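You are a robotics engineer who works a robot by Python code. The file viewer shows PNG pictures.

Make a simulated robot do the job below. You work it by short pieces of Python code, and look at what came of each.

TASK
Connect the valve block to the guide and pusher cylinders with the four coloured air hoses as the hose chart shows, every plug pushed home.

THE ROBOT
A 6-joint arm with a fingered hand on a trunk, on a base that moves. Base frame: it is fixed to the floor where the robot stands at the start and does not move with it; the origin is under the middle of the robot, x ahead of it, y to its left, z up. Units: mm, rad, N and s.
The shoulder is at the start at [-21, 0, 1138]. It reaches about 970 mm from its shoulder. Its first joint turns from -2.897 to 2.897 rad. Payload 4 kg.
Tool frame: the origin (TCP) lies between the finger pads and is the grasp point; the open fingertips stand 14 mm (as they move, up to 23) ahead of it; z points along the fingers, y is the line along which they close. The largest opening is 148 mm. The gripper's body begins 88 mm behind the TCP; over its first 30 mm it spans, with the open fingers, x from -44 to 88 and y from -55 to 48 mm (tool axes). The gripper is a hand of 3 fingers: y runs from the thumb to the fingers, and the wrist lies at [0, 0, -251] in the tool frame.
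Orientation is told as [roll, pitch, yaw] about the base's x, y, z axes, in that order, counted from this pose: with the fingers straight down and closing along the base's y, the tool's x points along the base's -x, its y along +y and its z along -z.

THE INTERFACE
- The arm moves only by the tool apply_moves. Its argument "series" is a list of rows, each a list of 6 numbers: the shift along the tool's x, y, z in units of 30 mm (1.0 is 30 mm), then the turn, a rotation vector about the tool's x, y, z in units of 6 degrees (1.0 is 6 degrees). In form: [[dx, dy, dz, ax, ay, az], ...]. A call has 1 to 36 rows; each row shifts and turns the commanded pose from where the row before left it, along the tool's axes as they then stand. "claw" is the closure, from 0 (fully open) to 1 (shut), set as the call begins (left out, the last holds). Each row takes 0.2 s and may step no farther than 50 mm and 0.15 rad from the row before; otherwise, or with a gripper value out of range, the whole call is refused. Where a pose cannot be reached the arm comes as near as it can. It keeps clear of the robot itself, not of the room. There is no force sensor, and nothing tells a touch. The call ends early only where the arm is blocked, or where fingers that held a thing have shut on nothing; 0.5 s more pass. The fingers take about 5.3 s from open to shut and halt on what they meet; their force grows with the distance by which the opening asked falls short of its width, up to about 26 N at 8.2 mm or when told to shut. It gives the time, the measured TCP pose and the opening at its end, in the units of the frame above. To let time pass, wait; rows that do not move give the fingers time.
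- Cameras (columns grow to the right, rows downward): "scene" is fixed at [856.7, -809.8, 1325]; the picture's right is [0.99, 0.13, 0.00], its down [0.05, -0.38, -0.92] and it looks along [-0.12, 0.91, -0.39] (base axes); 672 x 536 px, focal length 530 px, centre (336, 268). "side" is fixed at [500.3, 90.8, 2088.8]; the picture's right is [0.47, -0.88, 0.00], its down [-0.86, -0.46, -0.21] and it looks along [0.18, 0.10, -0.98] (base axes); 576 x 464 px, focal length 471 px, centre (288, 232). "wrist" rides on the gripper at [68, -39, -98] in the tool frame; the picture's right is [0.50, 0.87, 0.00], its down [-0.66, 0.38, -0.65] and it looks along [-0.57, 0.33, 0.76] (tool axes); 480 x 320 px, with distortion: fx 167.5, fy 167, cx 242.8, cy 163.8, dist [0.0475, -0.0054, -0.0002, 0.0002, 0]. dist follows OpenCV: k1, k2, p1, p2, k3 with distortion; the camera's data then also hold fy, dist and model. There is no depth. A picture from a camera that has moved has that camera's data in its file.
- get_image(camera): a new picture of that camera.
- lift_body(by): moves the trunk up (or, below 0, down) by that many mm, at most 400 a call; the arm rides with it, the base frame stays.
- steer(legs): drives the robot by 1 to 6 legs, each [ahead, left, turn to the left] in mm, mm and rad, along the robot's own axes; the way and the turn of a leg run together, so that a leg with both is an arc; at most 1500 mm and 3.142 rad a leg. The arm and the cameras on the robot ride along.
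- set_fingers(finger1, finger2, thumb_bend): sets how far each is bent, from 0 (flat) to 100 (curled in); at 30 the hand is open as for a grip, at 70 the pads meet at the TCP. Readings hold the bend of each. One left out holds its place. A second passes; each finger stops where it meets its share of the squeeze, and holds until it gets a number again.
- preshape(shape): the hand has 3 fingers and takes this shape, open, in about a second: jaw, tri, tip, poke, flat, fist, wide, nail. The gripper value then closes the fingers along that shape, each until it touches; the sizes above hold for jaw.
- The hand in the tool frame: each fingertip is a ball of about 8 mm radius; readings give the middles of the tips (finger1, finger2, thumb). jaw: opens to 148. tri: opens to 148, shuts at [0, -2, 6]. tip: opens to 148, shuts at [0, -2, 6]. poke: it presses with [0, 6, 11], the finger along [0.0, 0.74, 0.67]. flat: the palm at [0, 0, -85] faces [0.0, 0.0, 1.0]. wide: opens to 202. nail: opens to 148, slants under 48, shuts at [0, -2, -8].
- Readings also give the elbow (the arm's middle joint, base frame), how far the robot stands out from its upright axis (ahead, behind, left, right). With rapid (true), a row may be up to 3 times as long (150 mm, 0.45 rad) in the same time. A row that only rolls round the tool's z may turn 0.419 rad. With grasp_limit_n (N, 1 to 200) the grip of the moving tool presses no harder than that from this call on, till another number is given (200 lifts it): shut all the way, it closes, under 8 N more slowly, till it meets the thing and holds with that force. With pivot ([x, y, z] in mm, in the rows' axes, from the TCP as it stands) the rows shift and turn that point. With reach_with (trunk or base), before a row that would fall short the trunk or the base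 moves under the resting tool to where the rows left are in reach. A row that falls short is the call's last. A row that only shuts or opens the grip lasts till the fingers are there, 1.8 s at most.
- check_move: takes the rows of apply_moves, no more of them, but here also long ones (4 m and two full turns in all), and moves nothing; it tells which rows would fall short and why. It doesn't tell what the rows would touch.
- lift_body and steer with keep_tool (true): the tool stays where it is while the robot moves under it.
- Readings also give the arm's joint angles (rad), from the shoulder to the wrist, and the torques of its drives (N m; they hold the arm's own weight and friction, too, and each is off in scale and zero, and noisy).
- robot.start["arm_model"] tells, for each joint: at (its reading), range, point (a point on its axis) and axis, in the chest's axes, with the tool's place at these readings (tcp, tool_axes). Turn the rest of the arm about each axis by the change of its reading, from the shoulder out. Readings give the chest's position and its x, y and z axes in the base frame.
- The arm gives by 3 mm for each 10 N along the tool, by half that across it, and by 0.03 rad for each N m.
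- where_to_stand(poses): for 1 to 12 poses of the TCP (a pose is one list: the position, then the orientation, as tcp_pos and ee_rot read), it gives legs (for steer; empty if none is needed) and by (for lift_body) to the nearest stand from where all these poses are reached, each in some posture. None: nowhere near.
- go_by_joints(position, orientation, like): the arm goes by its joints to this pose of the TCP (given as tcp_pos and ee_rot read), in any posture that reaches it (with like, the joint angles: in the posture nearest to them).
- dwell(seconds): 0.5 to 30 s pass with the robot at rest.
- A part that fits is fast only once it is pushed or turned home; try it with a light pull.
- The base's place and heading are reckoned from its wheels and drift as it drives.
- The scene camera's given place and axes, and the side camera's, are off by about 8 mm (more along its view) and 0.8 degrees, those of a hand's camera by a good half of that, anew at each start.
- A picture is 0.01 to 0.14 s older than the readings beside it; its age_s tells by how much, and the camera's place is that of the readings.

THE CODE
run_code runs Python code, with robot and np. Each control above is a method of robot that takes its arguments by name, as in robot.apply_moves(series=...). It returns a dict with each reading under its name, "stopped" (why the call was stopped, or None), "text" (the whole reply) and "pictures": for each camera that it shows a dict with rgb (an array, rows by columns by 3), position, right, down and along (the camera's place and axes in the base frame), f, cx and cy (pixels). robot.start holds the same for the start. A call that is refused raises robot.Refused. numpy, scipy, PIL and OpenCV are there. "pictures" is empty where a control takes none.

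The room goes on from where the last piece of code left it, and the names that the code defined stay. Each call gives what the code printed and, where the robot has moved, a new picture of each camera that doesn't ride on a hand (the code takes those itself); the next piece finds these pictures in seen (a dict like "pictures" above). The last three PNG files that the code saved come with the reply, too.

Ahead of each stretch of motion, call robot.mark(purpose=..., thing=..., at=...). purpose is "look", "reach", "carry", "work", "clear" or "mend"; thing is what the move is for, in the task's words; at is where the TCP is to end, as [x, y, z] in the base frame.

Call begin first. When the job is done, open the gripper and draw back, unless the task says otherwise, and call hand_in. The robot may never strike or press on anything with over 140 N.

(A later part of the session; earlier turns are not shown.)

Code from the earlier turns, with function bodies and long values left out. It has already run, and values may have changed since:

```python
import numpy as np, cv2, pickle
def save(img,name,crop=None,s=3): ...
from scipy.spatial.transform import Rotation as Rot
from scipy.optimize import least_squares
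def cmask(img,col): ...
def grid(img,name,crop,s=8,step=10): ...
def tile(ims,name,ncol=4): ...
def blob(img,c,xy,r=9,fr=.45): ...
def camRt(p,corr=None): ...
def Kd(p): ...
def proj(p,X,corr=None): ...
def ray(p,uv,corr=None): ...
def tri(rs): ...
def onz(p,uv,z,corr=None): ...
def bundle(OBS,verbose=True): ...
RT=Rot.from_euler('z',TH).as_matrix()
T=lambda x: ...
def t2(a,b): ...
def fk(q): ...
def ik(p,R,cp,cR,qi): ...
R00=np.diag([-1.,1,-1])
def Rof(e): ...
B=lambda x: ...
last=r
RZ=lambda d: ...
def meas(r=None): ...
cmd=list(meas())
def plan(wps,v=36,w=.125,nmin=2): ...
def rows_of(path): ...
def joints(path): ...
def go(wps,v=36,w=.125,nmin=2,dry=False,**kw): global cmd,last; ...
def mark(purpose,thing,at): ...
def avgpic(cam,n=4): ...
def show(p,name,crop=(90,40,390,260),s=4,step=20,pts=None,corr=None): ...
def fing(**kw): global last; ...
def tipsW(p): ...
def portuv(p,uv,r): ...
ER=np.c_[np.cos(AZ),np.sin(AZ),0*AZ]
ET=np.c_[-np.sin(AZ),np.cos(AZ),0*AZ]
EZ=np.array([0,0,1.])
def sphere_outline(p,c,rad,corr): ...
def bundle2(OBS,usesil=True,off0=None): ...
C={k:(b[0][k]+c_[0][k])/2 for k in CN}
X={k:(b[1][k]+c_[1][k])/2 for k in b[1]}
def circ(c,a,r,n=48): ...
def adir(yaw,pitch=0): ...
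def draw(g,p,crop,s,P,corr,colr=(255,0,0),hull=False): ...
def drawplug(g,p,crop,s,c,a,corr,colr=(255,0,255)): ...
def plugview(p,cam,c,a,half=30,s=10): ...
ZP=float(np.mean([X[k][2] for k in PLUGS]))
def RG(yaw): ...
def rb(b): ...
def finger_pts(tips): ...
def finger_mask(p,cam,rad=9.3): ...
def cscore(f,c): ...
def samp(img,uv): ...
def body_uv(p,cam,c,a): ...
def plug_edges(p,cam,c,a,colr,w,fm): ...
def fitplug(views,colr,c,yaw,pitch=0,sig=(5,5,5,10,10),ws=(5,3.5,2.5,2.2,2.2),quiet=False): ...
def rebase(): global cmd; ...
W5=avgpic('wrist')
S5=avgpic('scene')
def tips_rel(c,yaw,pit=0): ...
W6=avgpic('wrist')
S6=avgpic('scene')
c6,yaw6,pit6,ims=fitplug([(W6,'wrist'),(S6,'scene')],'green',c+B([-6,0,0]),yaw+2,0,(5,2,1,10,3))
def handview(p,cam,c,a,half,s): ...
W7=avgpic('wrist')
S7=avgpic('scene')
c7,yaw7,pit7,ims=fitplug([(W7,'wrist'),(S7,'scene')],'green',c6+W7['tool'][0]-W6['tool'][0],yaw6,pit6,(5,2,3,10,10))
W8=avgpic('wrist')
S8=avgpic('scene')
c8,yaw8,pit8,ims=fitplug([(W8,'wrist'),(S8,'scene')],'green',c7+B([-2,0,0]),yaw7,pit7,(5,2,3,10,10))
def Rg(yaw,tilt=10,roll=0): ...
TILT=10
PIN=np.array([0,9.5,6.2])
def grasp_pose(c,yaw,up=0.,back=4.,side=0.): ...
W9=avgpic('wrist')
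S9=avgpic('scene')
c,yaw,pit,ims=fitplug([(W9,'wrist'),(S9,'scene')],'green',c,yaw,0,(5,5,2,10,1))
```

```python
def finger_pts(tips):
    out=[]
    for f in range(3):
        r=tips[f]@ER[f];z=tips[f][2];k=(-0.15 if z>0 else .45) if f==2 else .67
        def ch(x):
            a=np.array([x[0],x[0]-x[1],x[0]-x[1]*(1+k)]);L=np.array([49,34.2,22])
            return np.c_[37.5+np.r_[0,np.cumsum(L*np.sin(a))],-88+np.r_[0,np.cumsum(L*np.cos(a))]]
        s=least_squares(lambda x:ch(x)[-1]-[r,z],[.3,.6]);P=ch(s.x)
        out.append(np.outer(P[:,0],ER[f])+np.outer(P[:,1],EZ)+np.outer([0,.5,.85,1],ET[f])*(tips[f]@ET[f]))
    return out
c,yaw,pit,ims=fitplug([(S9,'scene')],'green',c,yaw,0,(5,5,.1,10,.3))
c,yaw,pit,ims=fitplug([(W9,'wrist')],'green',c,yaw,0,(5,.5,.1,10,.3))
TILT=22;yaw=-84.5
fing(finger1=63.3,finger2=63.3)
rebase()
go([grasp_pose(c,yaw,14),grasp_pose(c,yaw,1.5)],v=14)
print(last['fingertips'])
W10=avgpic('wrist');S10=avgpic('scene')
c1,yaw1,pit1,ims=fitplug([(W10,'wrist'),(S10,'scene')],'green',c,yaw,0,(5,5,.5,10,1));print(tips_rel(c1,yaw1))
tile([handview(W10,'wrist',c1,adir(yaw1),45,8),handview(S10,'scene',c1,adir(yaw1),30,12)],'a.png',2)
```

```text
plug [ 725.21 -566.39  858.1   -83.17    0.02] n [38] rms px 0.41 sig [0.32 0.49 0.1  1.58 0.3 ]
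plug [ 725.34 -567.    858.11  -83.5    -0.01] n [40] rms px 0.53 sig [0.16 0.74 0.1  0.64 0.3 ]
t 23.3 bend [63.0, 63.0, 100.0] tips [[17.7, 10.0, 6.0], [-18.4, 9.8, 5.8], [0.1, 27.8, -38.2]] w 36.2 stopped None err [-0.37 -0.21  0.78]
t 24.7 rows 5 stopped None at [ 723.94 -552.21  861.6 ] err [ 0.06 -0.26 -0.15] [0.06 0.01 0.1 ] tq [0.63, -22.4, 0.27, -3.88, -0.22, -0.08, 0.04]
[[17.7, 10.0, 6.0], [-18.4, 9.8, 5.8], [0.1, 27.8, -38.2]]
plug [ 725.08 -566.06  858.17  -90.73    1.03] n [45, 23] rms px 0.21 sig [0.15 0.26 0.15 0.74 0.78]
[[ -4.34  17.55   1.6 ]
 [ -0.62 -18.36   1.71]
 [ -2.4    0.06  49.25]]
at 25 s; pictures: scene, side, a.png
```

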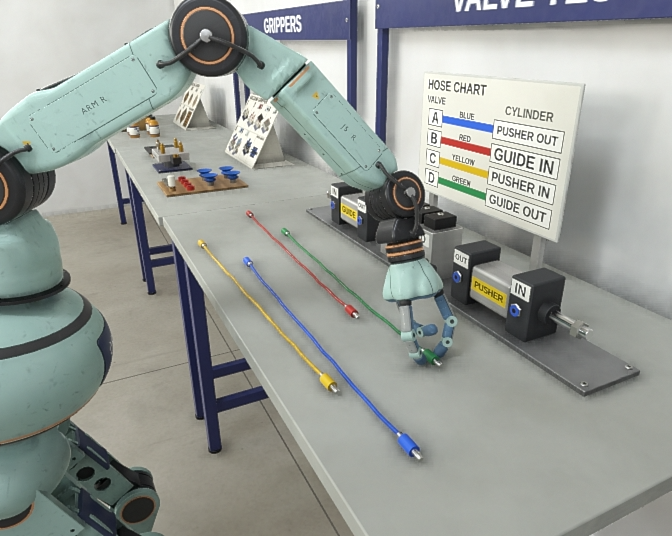

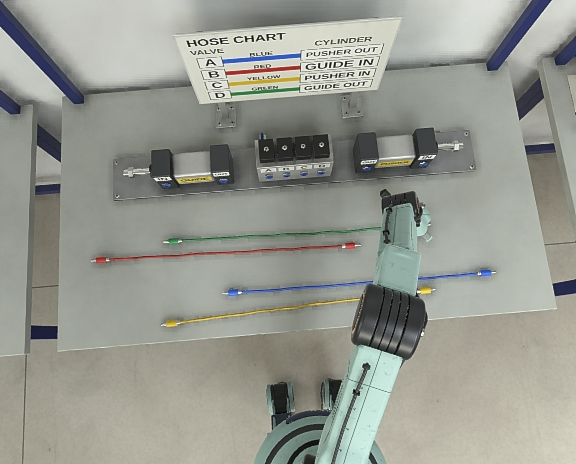

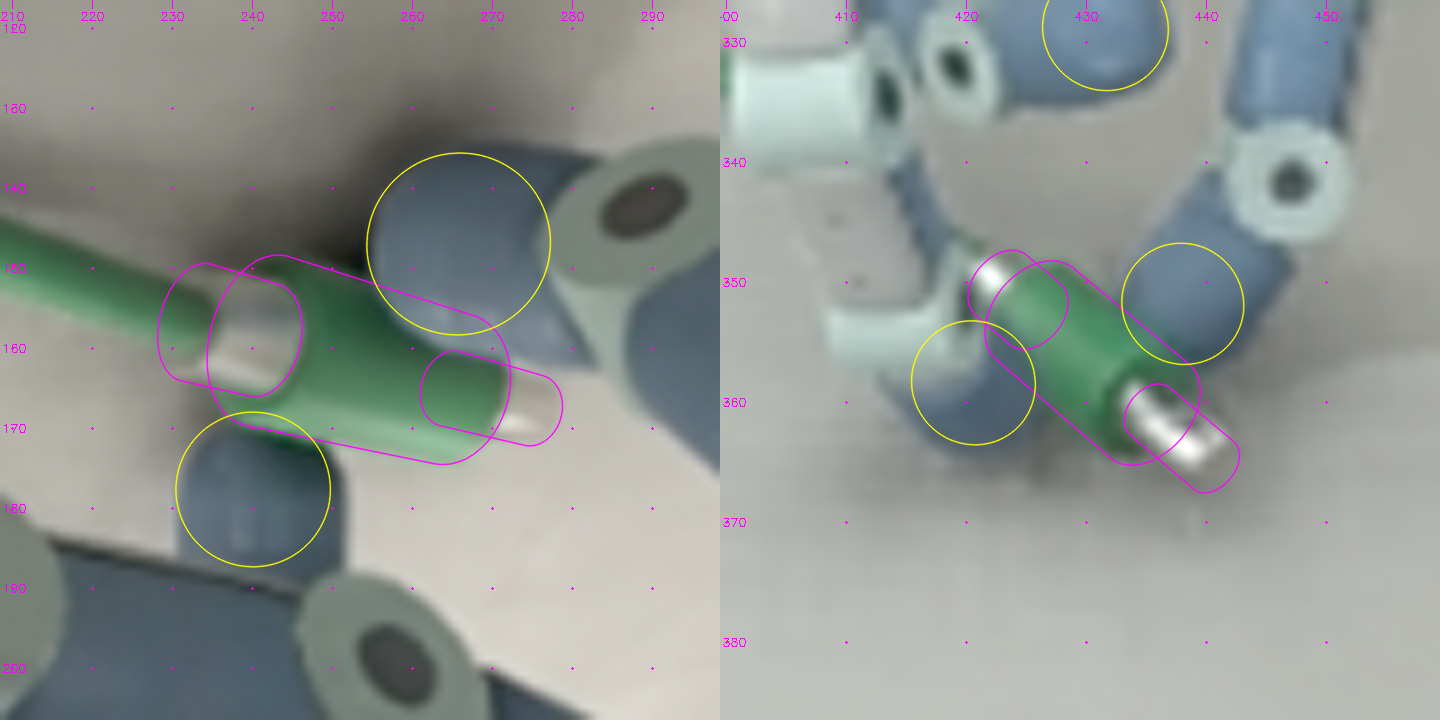

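```python
r=fing(finger1=68,finger2=68);print(r['joint torques'])
W11=avgpic('wrist');S11=avgpic('scene')
c2,yaw2,pit2,ims=fitplug([(W11,'wrist'),(S11,'scene')],'green',c1,yaw1,0,(5,5,.5,10,1));print(tips_rel(c2,yaw2))
tile([handview(W11,'wrist',c2,adir(yaw2),45,8),handview(S11,'scene',c2,adir(yaw2),30,12),grid(S9['rgb'],None,(340,280,460,380),6),grid(S10['rgb'],None,(340,280,460,380),6)],'a.png',2)
```

```text
t 26.0 bend [70.0, 64.0, 100.0] tips [[9.7, 1.4, 4.1], [-16.0, 9.3, 8.1], [0.1, 27.8, -38.2]] w 36.6 stopped None err [-0.84  0.92  3.35]
[1.09, -18.03, 0.25, -2.78, 0.24, 0.38, -0.02]
plug [ 726.55 -562.38  857.13  -90.43   -0.26] n [2, 5] rms px 0.44 sig [0.55 6.91 0.89 4.08 1.04]
[[ -9.51   6.36   4.72]
 [  1.95 -18.28   3.98]
 [ -0.11  -2.36  53.85]]
at 27 s; pictures: scene, side, a.png
```

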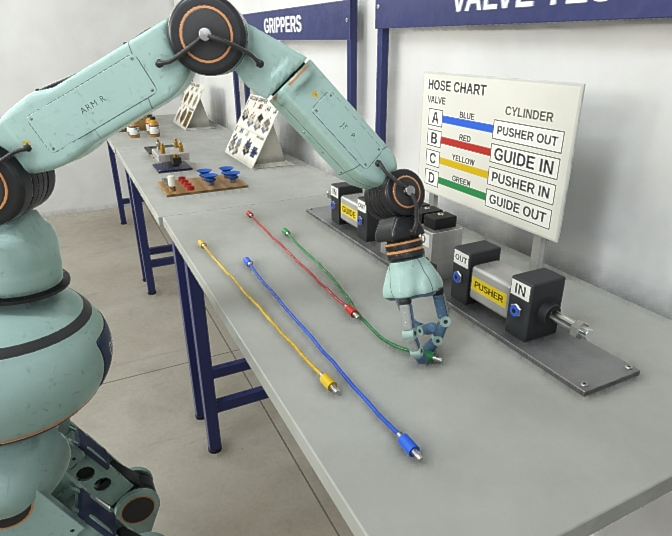

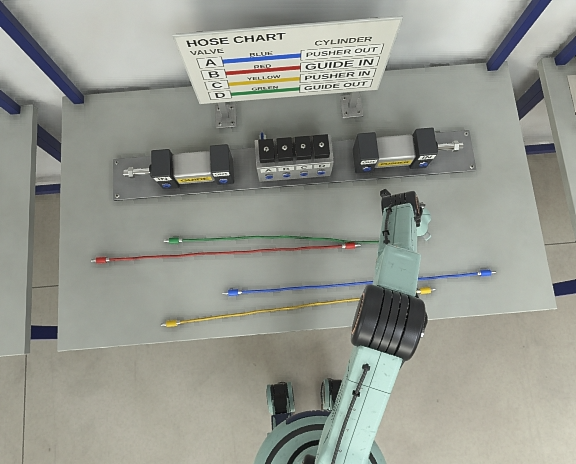

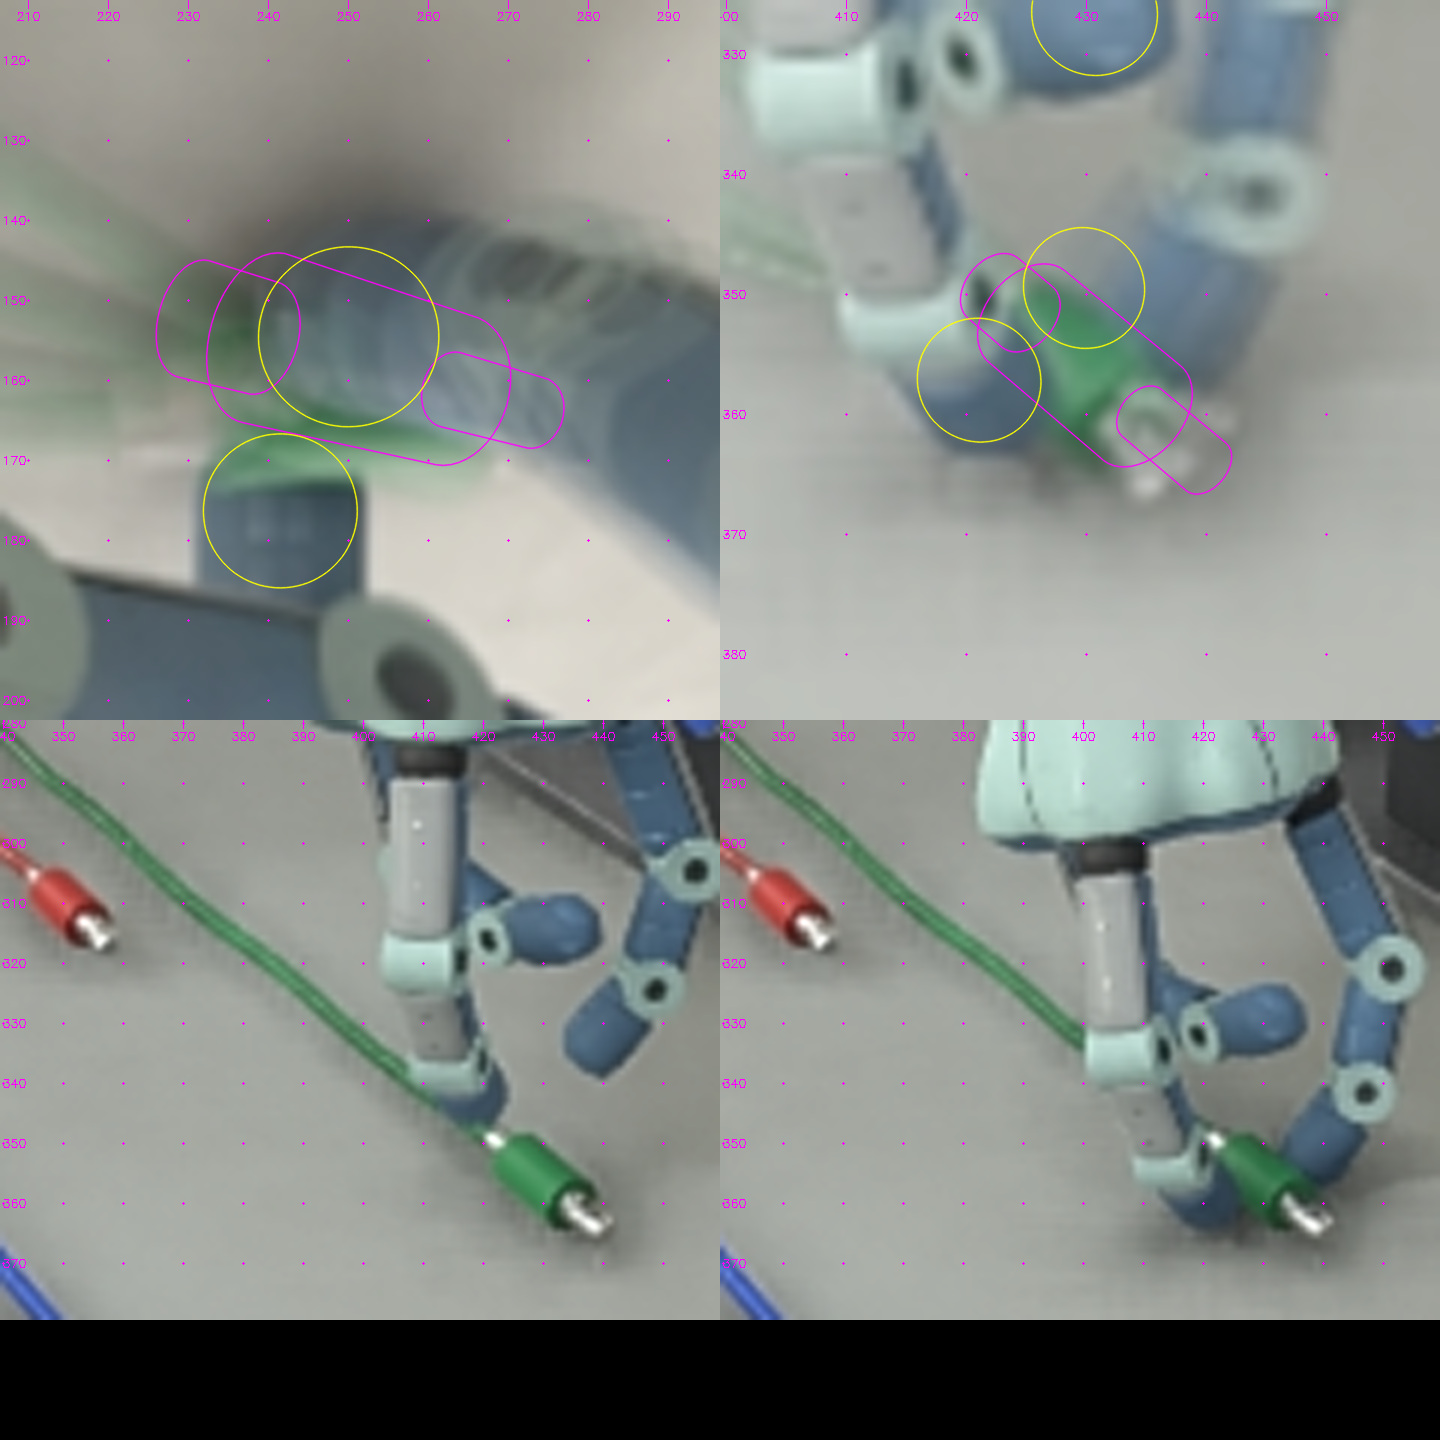

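```python
ims=[];ims2=[]
for i in range(4):
    r=robot.get_image(camera='wrist');print(r['taken'],r['text'][:200]);p=r['pictures']['wrist'];ims.append(grid(np.clip(255*(p['rgb']/255.)**.7,0,255).astype(np.uint8),None,(205,120,305,200),4))
for i in range(4):
    p=robot.get_image(camera='scene')['pictures']['scene'];ims2.append(grid(p['rgb'],None,(405,335,455,375),8))
tile(ims+ims2,'a.png',4)
```

```text
taken
 taken
 taken
 taken
at 30 s; pictures: a.png
```

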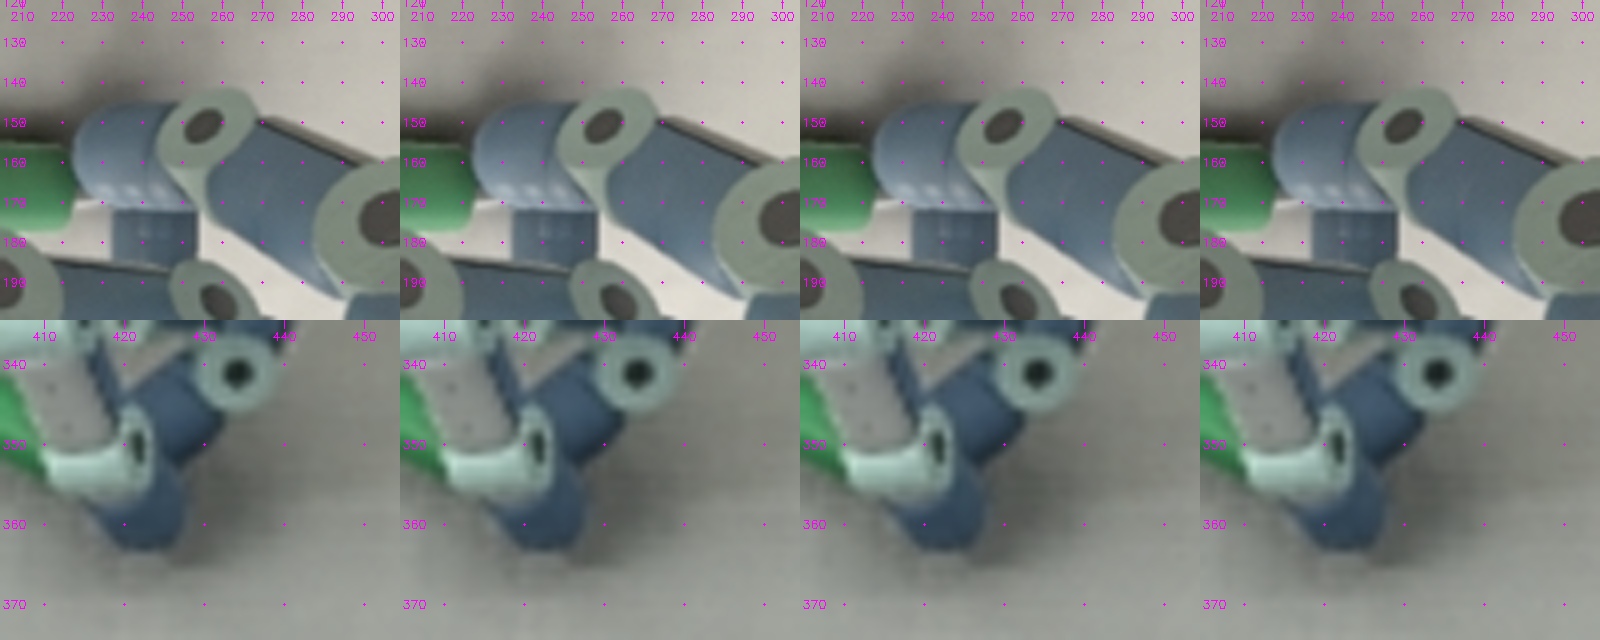

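```python
r=robot.dwell(seconds=0.5);last=r;print(r['text'])
W12=avgpic('wrist');S12=avgpic('scene')
tile([show(W12,None,(60,60,360,300),3),handview(S12,'scene',c+[0,0,10],adir(yaw),60,6)],'a.png',2)
```

```text
time_s: 30.7
tcp_pos: [907.0, -66.6, 863.9]
ee_rot: [0.385, -0.004, -2.467]
grip_width: 37.3
shape: fingers
bend: [69.0, 65.0, 100.0]
fingertips: [[9.4, 5.2, 6.7], [-13.3, 9.8, 7.2], [0.4, 27.9, -40.0]]
joint angles: [0.372, 0.834, 0.0, 1.457, -0.527, 0.625, 1.503]
joint torques: [-0.28, -20.26, 0.15, -3.64, 0.24, -0.91, 0.04]
elbow: [592.0, -31.9, 1321.1]
trunk travel left (down, up): [-286.0, 31.0]
robot x, y, heading: [290.8, -91.6, 0.557]
stands out: [620.0, 269.0, 350.0, 336.0]
chest position: [247.6, -119.4, 1140.9]
chest axes: [[0.8409, 0.528, -0.1188], [-0.5318, 0.8469, -0.0002], [0.1005, 0.0633, 0.9929]]
at 31 s; pictures: scene, side, a.png
```

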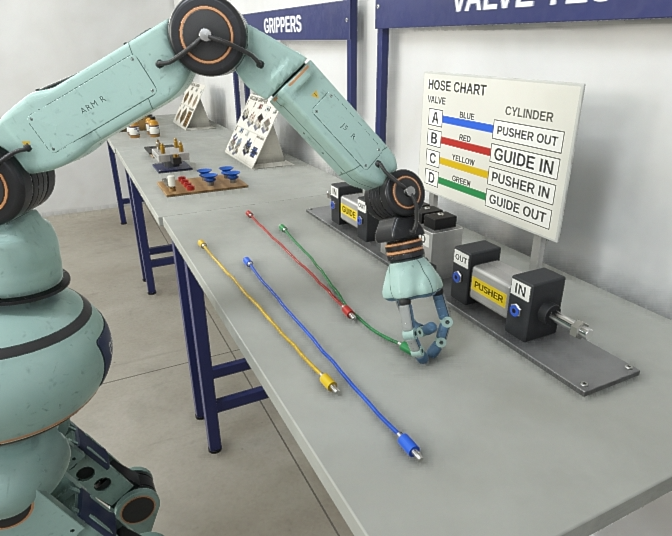

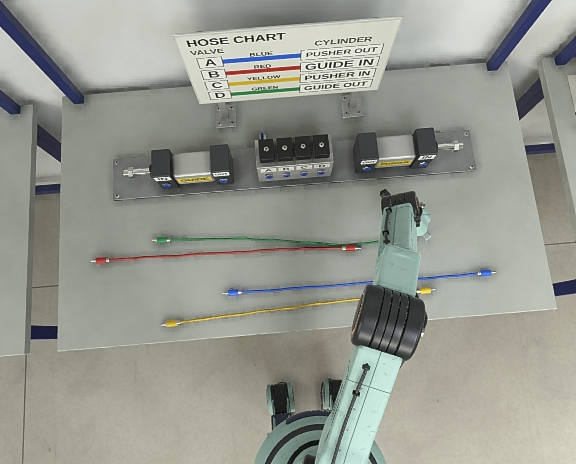

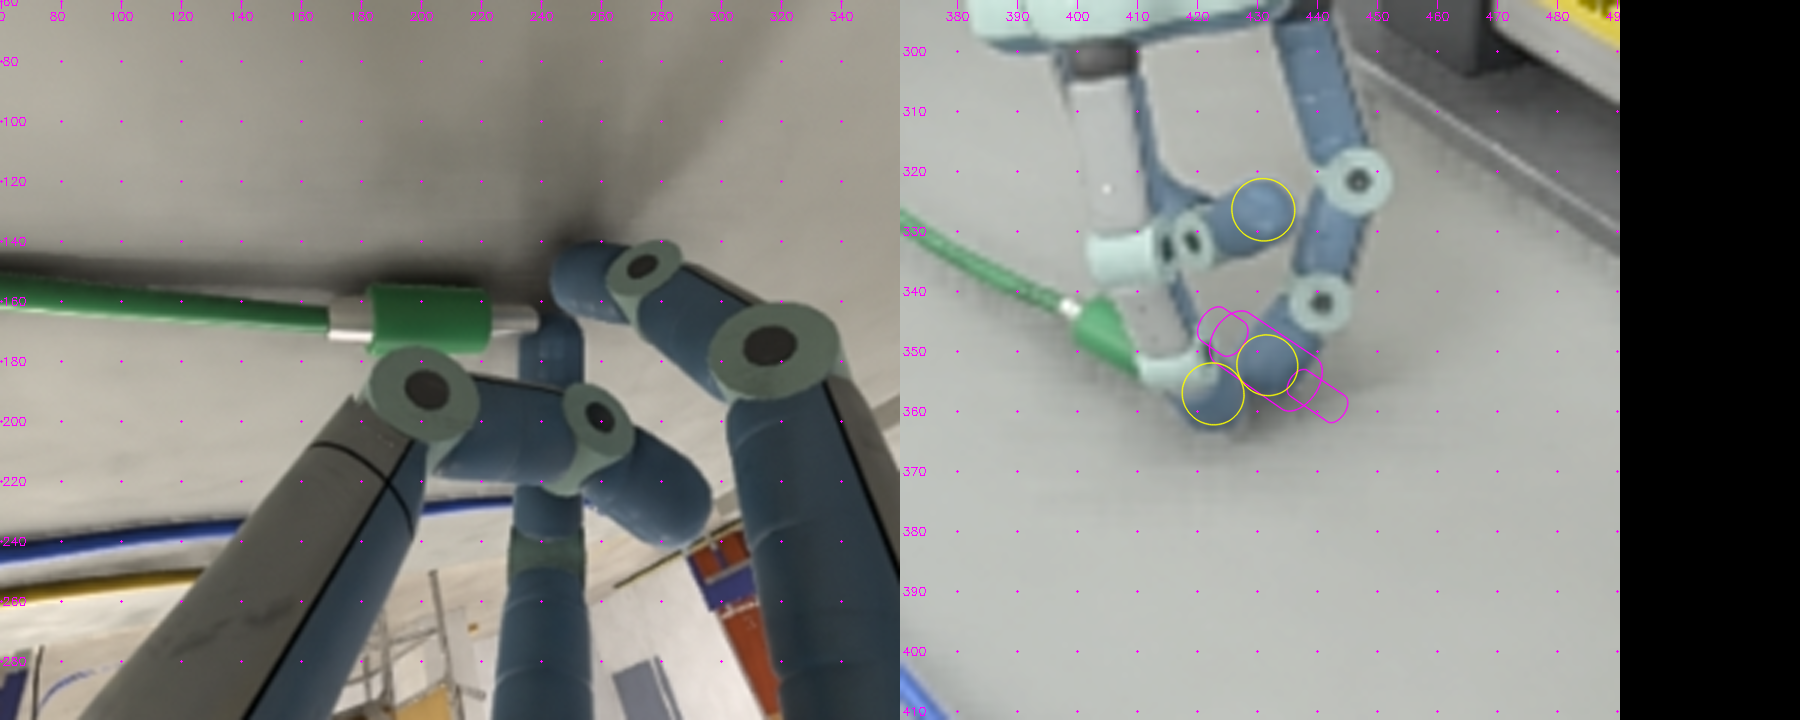

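```python
c=onz(W12,(203,166),ZP,C['wrist']);print(T(c))
c,yaw,pit,ims=fitplug([(W12,'wrist'),(S12,'scene')],'green',c,-75,0,(5,5,.3,20,.5));tile(ims,'b.png',2)
TILT=20
rebase();mark('mend','green hose plug',grasp_pose(c,yaw,4.5)[0])
go([(cmd[0]+[0,0,16],cmd[1]),grasp_pose(c,yaw,24,3)],v=20,grasp_limit_n=6)
fing(finger1=61.5,finger2=62)
W13=avgpic('wrist');S13=avgpic('scene')
c,yaw,pit,ims=fitplug([(W13,'wrist'),(S13,'scene')],'green',c,yaw,0,(5,5,.3,20,.5));tile(ims,'a.png',2)
```

```text
[ 710.11 -528.89  858.06]
plug [ 709.07 -528.82  857.4   -75.2    -0.12] n [93, 21] rms px 0.33 sig [0.19 0.17 0.21 0.97 0.48]
t 32.2 rows 5 stopped None at [ 706.99 -515.08  881.2 ] err [ 1.51  0.15 -3.44] [ 0.03 -0.11 -0.32] tq [0.7, -22.43, 0.1, -4.33, -0.14, 0.04, -0.06]
t 33.5 bend [64.0, 63.0, 100.0] tips [[16.3, 8.4, 6.1], [-18.2, 10.0, 7.1], [-0.4, 27.7, -39.0]] w 35.9 stopped None err [ 1.43  0.2  -3.34]
plug [ 708.33 -531.38  857.41  -75.05   -0.07] n [42, 25] rms px 0.45 sig [0.19 0.6  0.18 0.67 0.48]
at 33 s; pictures: scene, side, b.png, a.png
```

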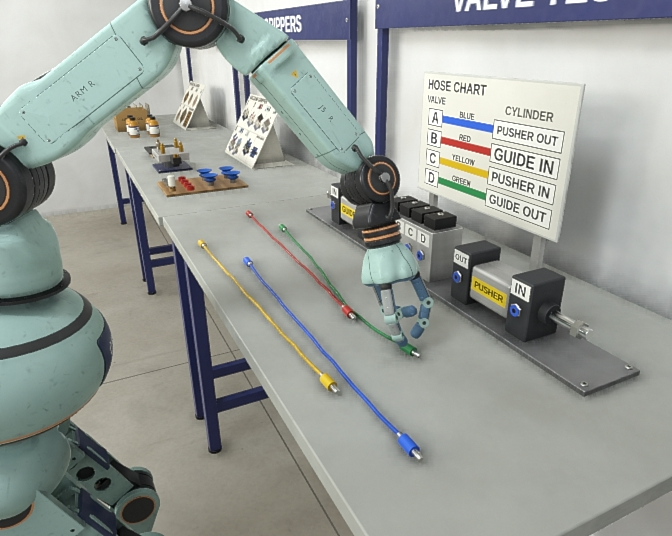

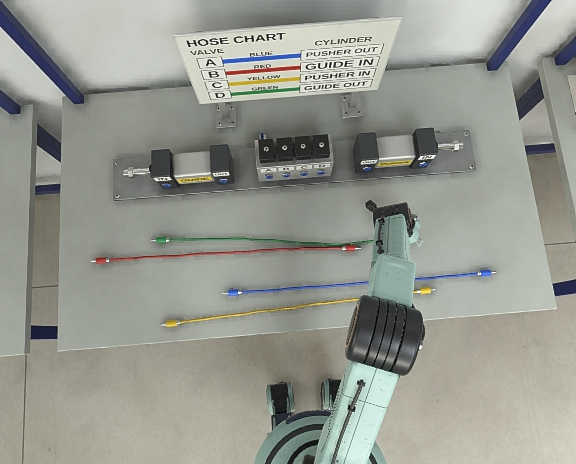

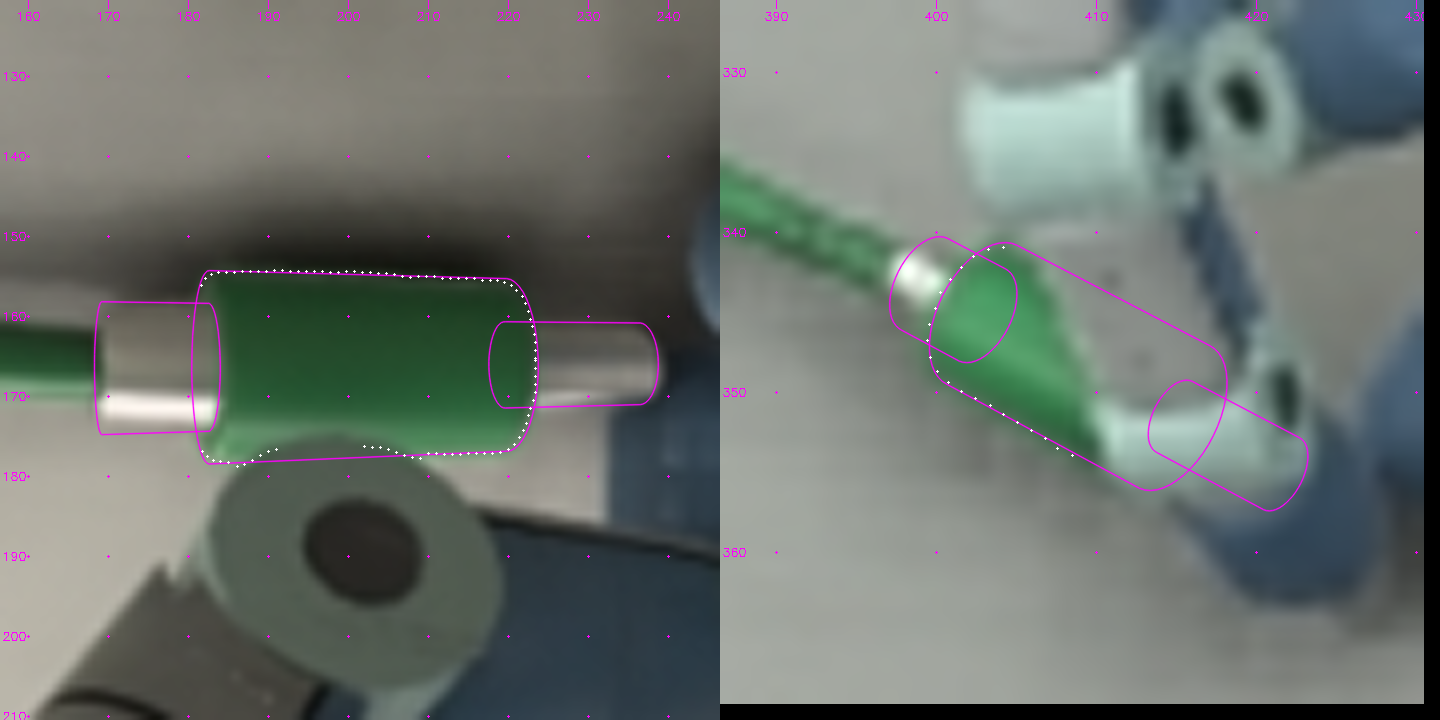

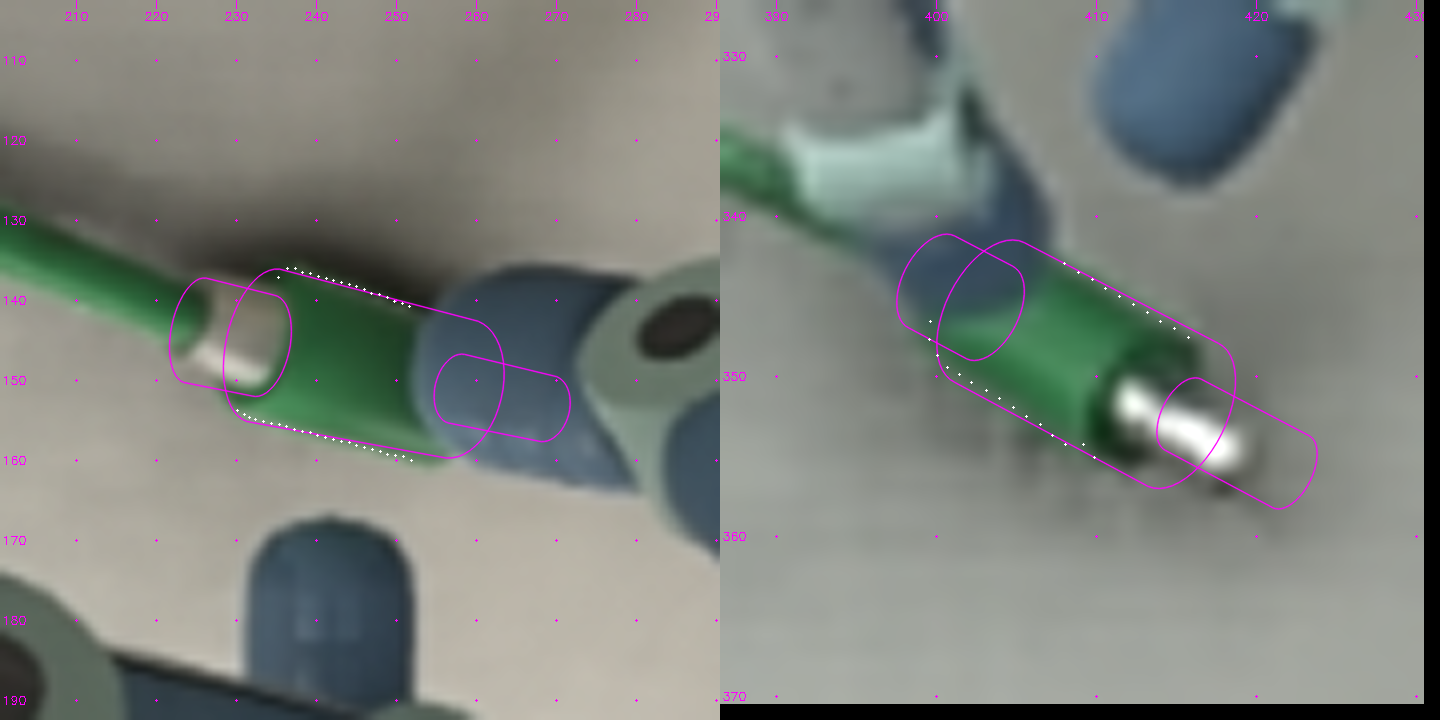

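```python
def inner_uv(p,cam,c,a): return proj(p,circ(c-a*13,a,5.3,72),C[cam])
def inner_edges(p,cam,c,a,colr,w,fm):
    if (camRt(p,C[cam])[1]-c)@a>-15 or cam!='wrist':return np.zeros((0,4))
    uv=inner_uv(p,cam,c,a);ctr=uv.mean(0);t=np.roll(uv,-1,0)-np.roll(uv,1,0);n=np.c_[t[:,1],-t[:,0]];n/=np.linalg.norm(n,axis=1)[:,None];n*=np.sign(((uv-ctr)*n).sum(1))[:,None]
    d=proj(p,c,C[cam])-ctr;d/=np.linalg.norm(d);ts=np.linspace(-w,w,25);E=[]
    for q,m in zip(uv,n):
        if m@d<.55 or fm[int(round(q[1])),int(round(q[0]))]:continue
        pr=samp(p['rgb'],q+ts[:,None]*m);ci,co=pr[:3].mean(0),pr[-3:].mean(0)
        if cscore(co,colr)<.1 or cscore(ci,colr)>.65*cscore(co,colr):continue
        Wm=np.eye(3)-.6*np.ones((3,3))/3;dd=(co-ci)@Wm;al=((pr-ci)@Wm)@dd/(dd@dd);k=np.where((al[:-1]<.5)&(al[1:]>=.5))[0]
        if len(k)!=1:continue
        k=k[0];E.append(np.r_[q+m*(ts[k]+(ts[1]-ts[0])*(.5-al[k])/(al[k+1]-al[k])),m])
    return np.array(E).reshape(-1,4)
def fitplug(views,colr,c,yaw,pitch=0,sig=(5,5,5,10,10),ws=(5,3.5,2.5,2.2,2.2,2.2),quiet=False):
    x0=np.r_[T(c),yaw,pitch];x=x0.copy()
    fms=[finger_mask(p,cam) if 'tips' in p else np.zeros(p['rgb'].shape[:2]) for p,cam in views]
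    for w in ws:
        Es=[plug_edges(p,cam,B(x[:3]),adir(*x[3:]),colr,w if cam=='wrist' else min(w,2),fm) for (p,cam),fm in zip(views,fms)]
        Is=[inner_edges(p,cam,B(x[:3]),adir(*x[3:]),colr,w,fm) for (p,cam),fm in zip(views,fms)]
        def res(x):
            r=[(x-x0)/np.array(sig)]
            for (p,cam),E,I in zip(views,Es,Is):
                for e,f in((E,body_uv),(I,inner_uv)):
                    if len(e):r.append(((f(p,cam,B(x[:3]),adir(*x[3:]))@e[:,2:].T).max(0)-(e[:,:2]*e[:,2:]).sum(1))/(.6 if cam=='wrist' else .8))
            return np.concatenate(r)
        s=least_squares(res,x,loss='soft_l1');x=s.x
    if not quiet:print('plug',x,'n',[len(E) for E in Es],len(Is[0]),'rms px',round(.6*np.sqrt(np.mean(s.fun**2)),2),'sig',np.sqrt(np.diag(np.linalg.inv(s.jac.T@s.jac))))
    ims=[]
    for (p,cam),E,I in zip(views,Es,Is):
        half=40 if cam=='wrist' else 20;sc_=7 if cam=='wrist' else 14
        u,v=proj(p,B(x[:3]),C[cam]).round().astype(int);g=plugview(p,cam,B(x[:3]),adir(*x[3:]),half,sc_)
        for e in np.r_[E,I]:cv2.circle(g,(int((e[0]-max(u-half,0)+.5)*sc_),int((e[1]-max(v-half,0)+.5)*sc_)),1,(255,255,255),-1)
        ims.append(g)
    return B(x[:3]),x[3],x[4],ims
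fing(finger1=60.5,finger2=61.2)
W13=avgpic('wrist');S13=avgpic('scene')
c,yaw,pit,ims=fitplug([(W13,'wrist'),(S13,'scene')],'green',B([709,-528.8,857.6]),-76,0,(5,5,.3,20,.5));tile(ims+[handview(W13,'wrist',c,adir(yaw),40,7),handview(S13,'scene',c+[0,0,10],adir(yaw),28,10)],'a.png',2)
print(tips_rel(c,yaw))
```

```text
t 34.7 bend [60.0, 61.0, 100.0] tips [[22.9, 13.0, 6.1], [-20.6, 12.2, 6.0], [-0.4, 27.7, -39.0]] w 37.5 stopped None err [ 1.43  0.2  -3.34]
plug [ 707.81 -530.25  857.58  -79.3     0.48] n [66, 26] 27 rms px 0.22 sig [0.12 0.24 0.19 0.48 0.5 ]
[[ -2.36  25.73  22.48]
 [ -0.28 -17.72  22.21]
 [ -2.42   2.28  69.84]]
at 35 s; pictures: scene, side, a.png
```

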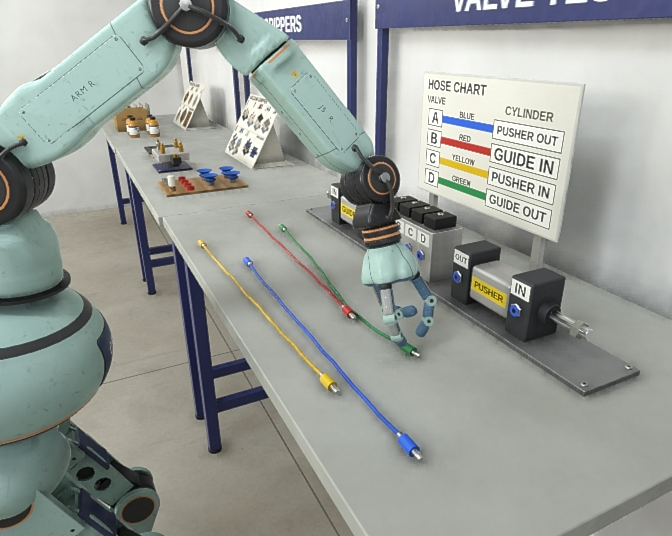

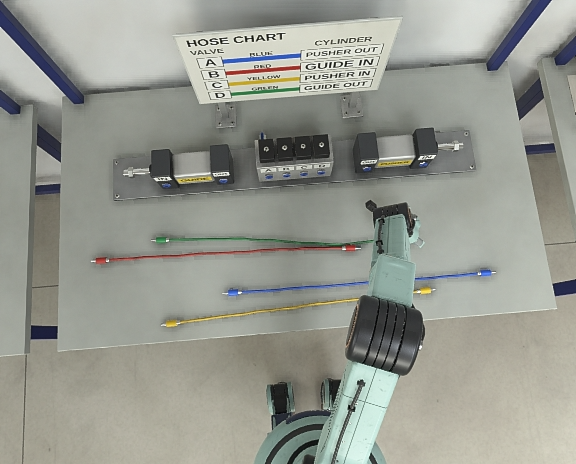

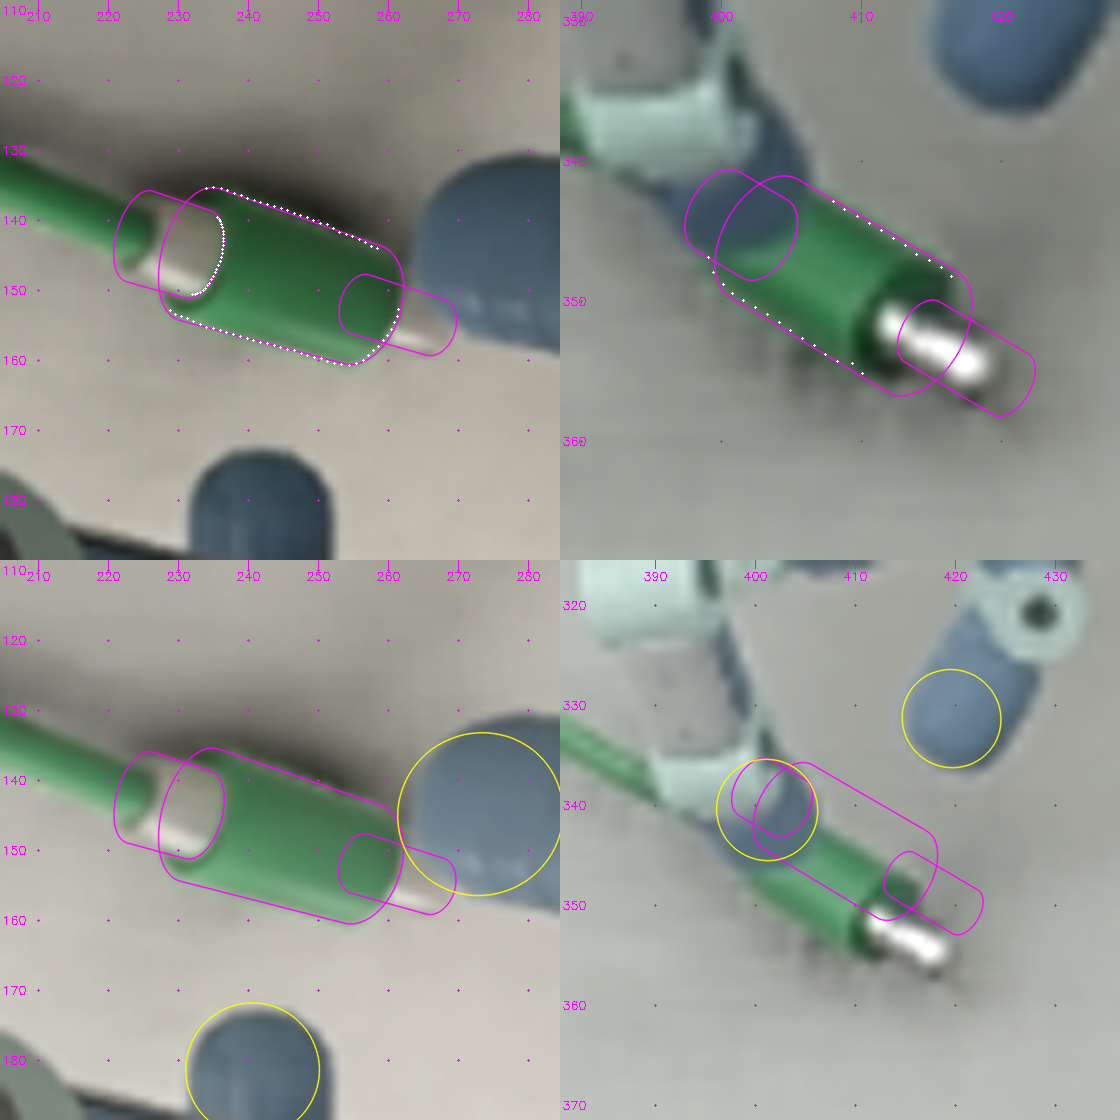

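```python
rebase()
go([grasp_pose(c,yaw,15,3,-1),grasp_pose(c,yaw,4.2,3,-.3)],v=12)
W14=avgpic('wrist');S14=avgpic('scene')
c1,yaw1,pit1,ims=fitplug([(W14,'wrist'),(S14,'scene')],'green',c,yaw,0,(5,5,.5,10,1));print(tips_rel(c1,yaw1))
r=fing(finger1=66,finger2=66.5);print(r['joint torques'])
def strip(n=4):
    return [grid(np.clip(255*(robot.get_image(camera='wrist')['pictures']['wrist']['rgb']/255.)**.7,0,255).astype(np.uint8),None,(205,120,305,200),4) for i in range(n)]
tile(strip(4),'b.png',4)
W15=avgpic('wrist');S15=avgpic('scene')
c2,yaw2,pit2,ims=fitplug([(W15,'wrist'),(S15,'scene')],'green',c1,yaw1,0,(5,5,.5,10,1));print(tips_rel(c2,yaw2))
tile([handview(W14,'wrist',c1,adir(yaw1),40,7),handview(S14,'scene',c1,adir(yaw1),28,10),handview(W15,'wrist',c2,adir(yaw2),40,7),handview(S15,'scene',c2,adir(yaw2),28,10)],'a.png',2)
```

```text
t 35.9 rows 4 stopped None at [ 704.96 -514.71  864.3 ] err [ 0.05  1.79 -0.54] [ 0.08 -0.1   0.23] tq [0.92, -22.74, 0.15, -4.07, -0.32, -0.17, 0.02]
plug [ 707.85 -529.07  857.54  -80.44    0.95] n [72, 27] 27 rms px 0.16 sig [0.14 0.25 0.18 0.44 0.45]
[[ -0.89  22.78   5.51]
 [ -0.63 -20.73   5.24]
 [ -0.87  -0.73  53.88]]
t 37.1 bend [64.0, 65.0, 100.0] tips [[17.5, 9.3, 6.7], [-15.7, 9.4, 7.6], [0.2, 28.9, -38.1]] w 36.4 stopped None err [-0.17  1.81 -0.34]
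[0.86, -22.22, 0.13, -4.25, -0.2, -0.06, 0.0]
plug [ 708.14 -528.81  857.6   -80.98    0.58] n [37, 15] 27 rms px 0.14 sig [0.18 0.35 0.24 0.58 0.56]
[[ -4.04  16.72   3.81]
 [ -2.53 -16.45   2.93]
 [ -0.31  -0.56  52.58]]
at 37 s; pictures: scene, side, b.png, a.png
```

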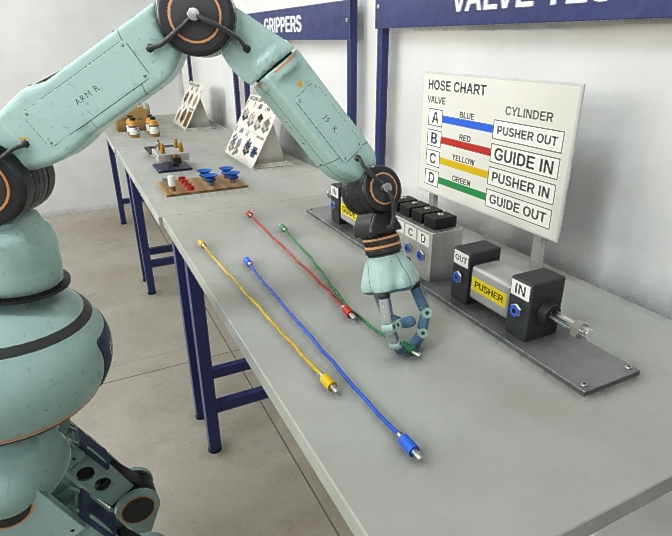

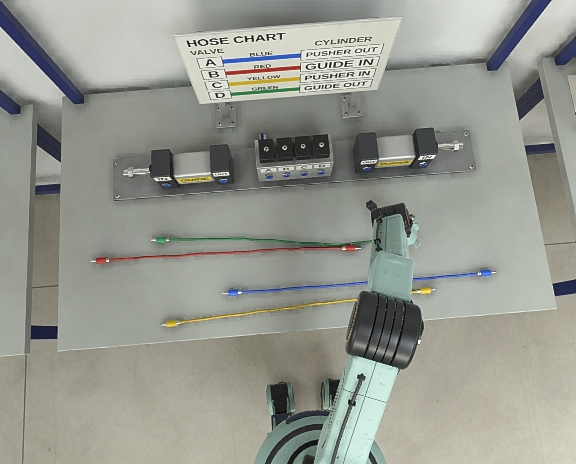

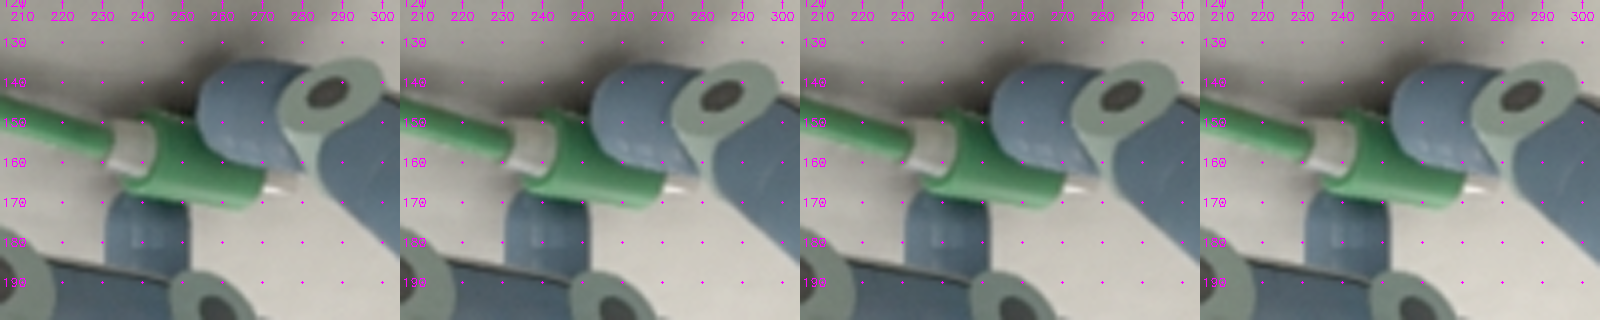

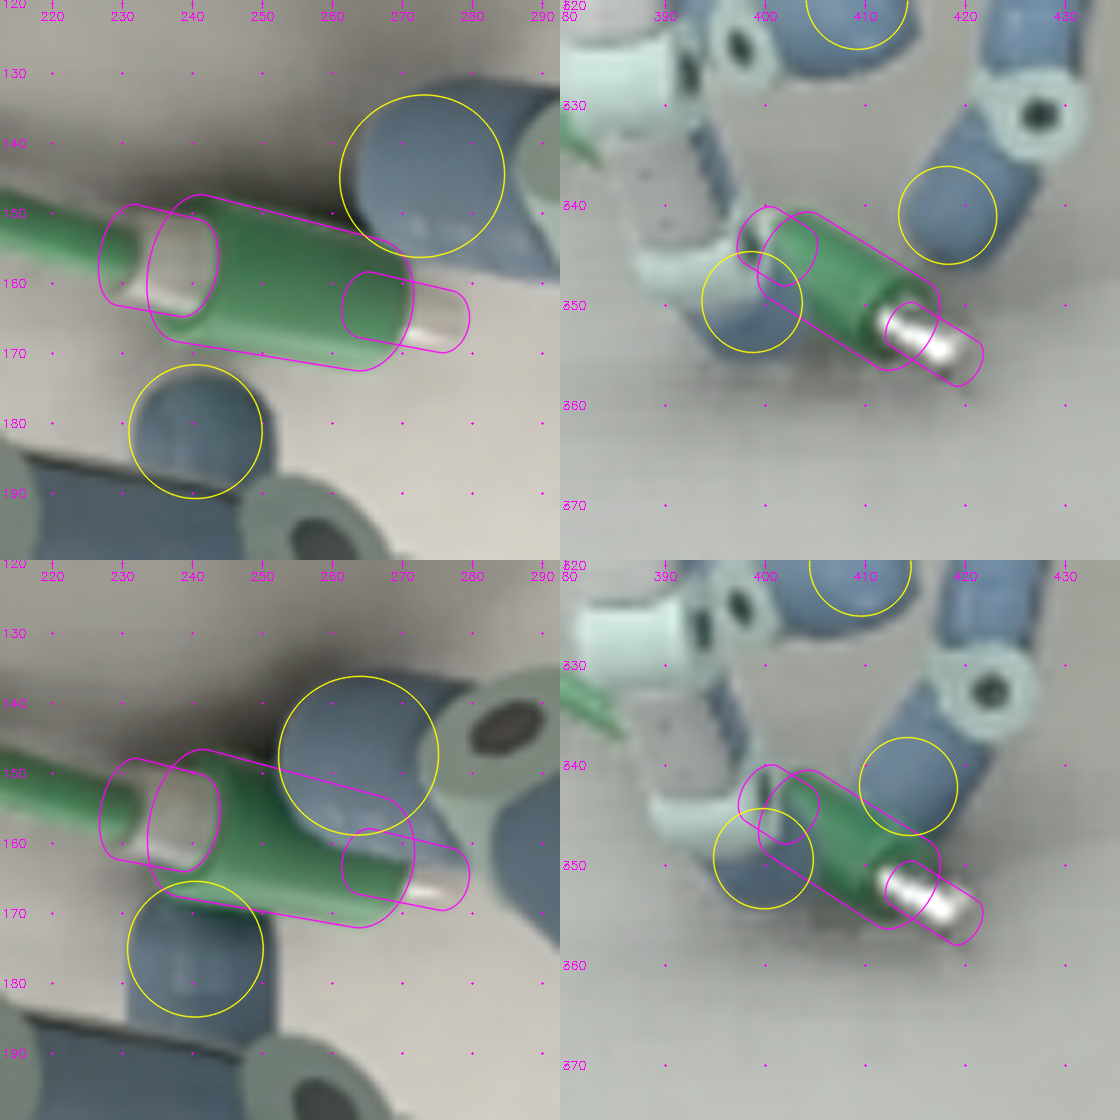

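```python
def inhand(p,c,yaw,pit):
    P,R=p['tool'];return R.T@(c-P),R.T@adir(yaw,pit)
def yp(a):
    a=T(a);return np.degrees(np.arctan2(a[1],a[0])),np.degrees(np.arcsin(a[2]))
def look(colr,H,name='a.png',sig=(3,3,3,10,10),scene=True):
    global Wl,Sl
    Wl=avgpic('wrist');Sl=avgpic('scene');P,R=Wl['tool']
    c,yaw,pit,ims=fitplug([(Wl,'wrist')]+([(Sl,'scene')] if scene else []),colr,P+R@H[0],*yp(R@H[1]),sig)
    H2=inhand(Wl,c,yaw,pit);print('in hand',H2[0],H2[1]*100,'tips rel',tips_rel(c,yaw,pit)[:2].ravel())
    tile(ims+[show(Wl,None,(170,90,330,230),4)],name,3)
    return c,yaw,pit,H2
H=inhand(W15,c2,yaw2,pit2);print(H)
rebase();mark('carry','green hose plug',cmd[0]+[0,0,8])
go([(cmd[0]+[0,0,8],cmd[1])],v=8);print(last['bend'],last['fingertips'])
c3,yaw3,pit3,H1=look('green',H)
```

```text
(array([ 0.65, 11.28, 11.44]), array([-0.03,  0.94,  0.33]))
t 38.3 rows 3 stopped None at [ 704.92 -516.6   872.6 ] err [ 0.18 -1.91  0.1 ] [-0.  0.  0.] tq [0.59, -21.78, 0.24, -4.69, -0.23, -0.02, 0.01]
[66.0, 66.0, 100.0] [[14.0, 7.7, 5.7], [-13.2, 8.9, 5.6], [-0.4, 28.8, -38.9]]
plug [ 707.28 -527.7   865.49  -79.44    2.68] n [31, 11] 27 rms px 0.2 sig [0.21 0.36 0.27 0.71 0.7 ]
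in hand [ 0.2   8.24 10.56] [-0.64 95.49 29.67] tips rel [ -2.05  13.78   4.51  -0.76 -13.41   4.9 ]
at 38 s; pictures: scene, side, a.png
```

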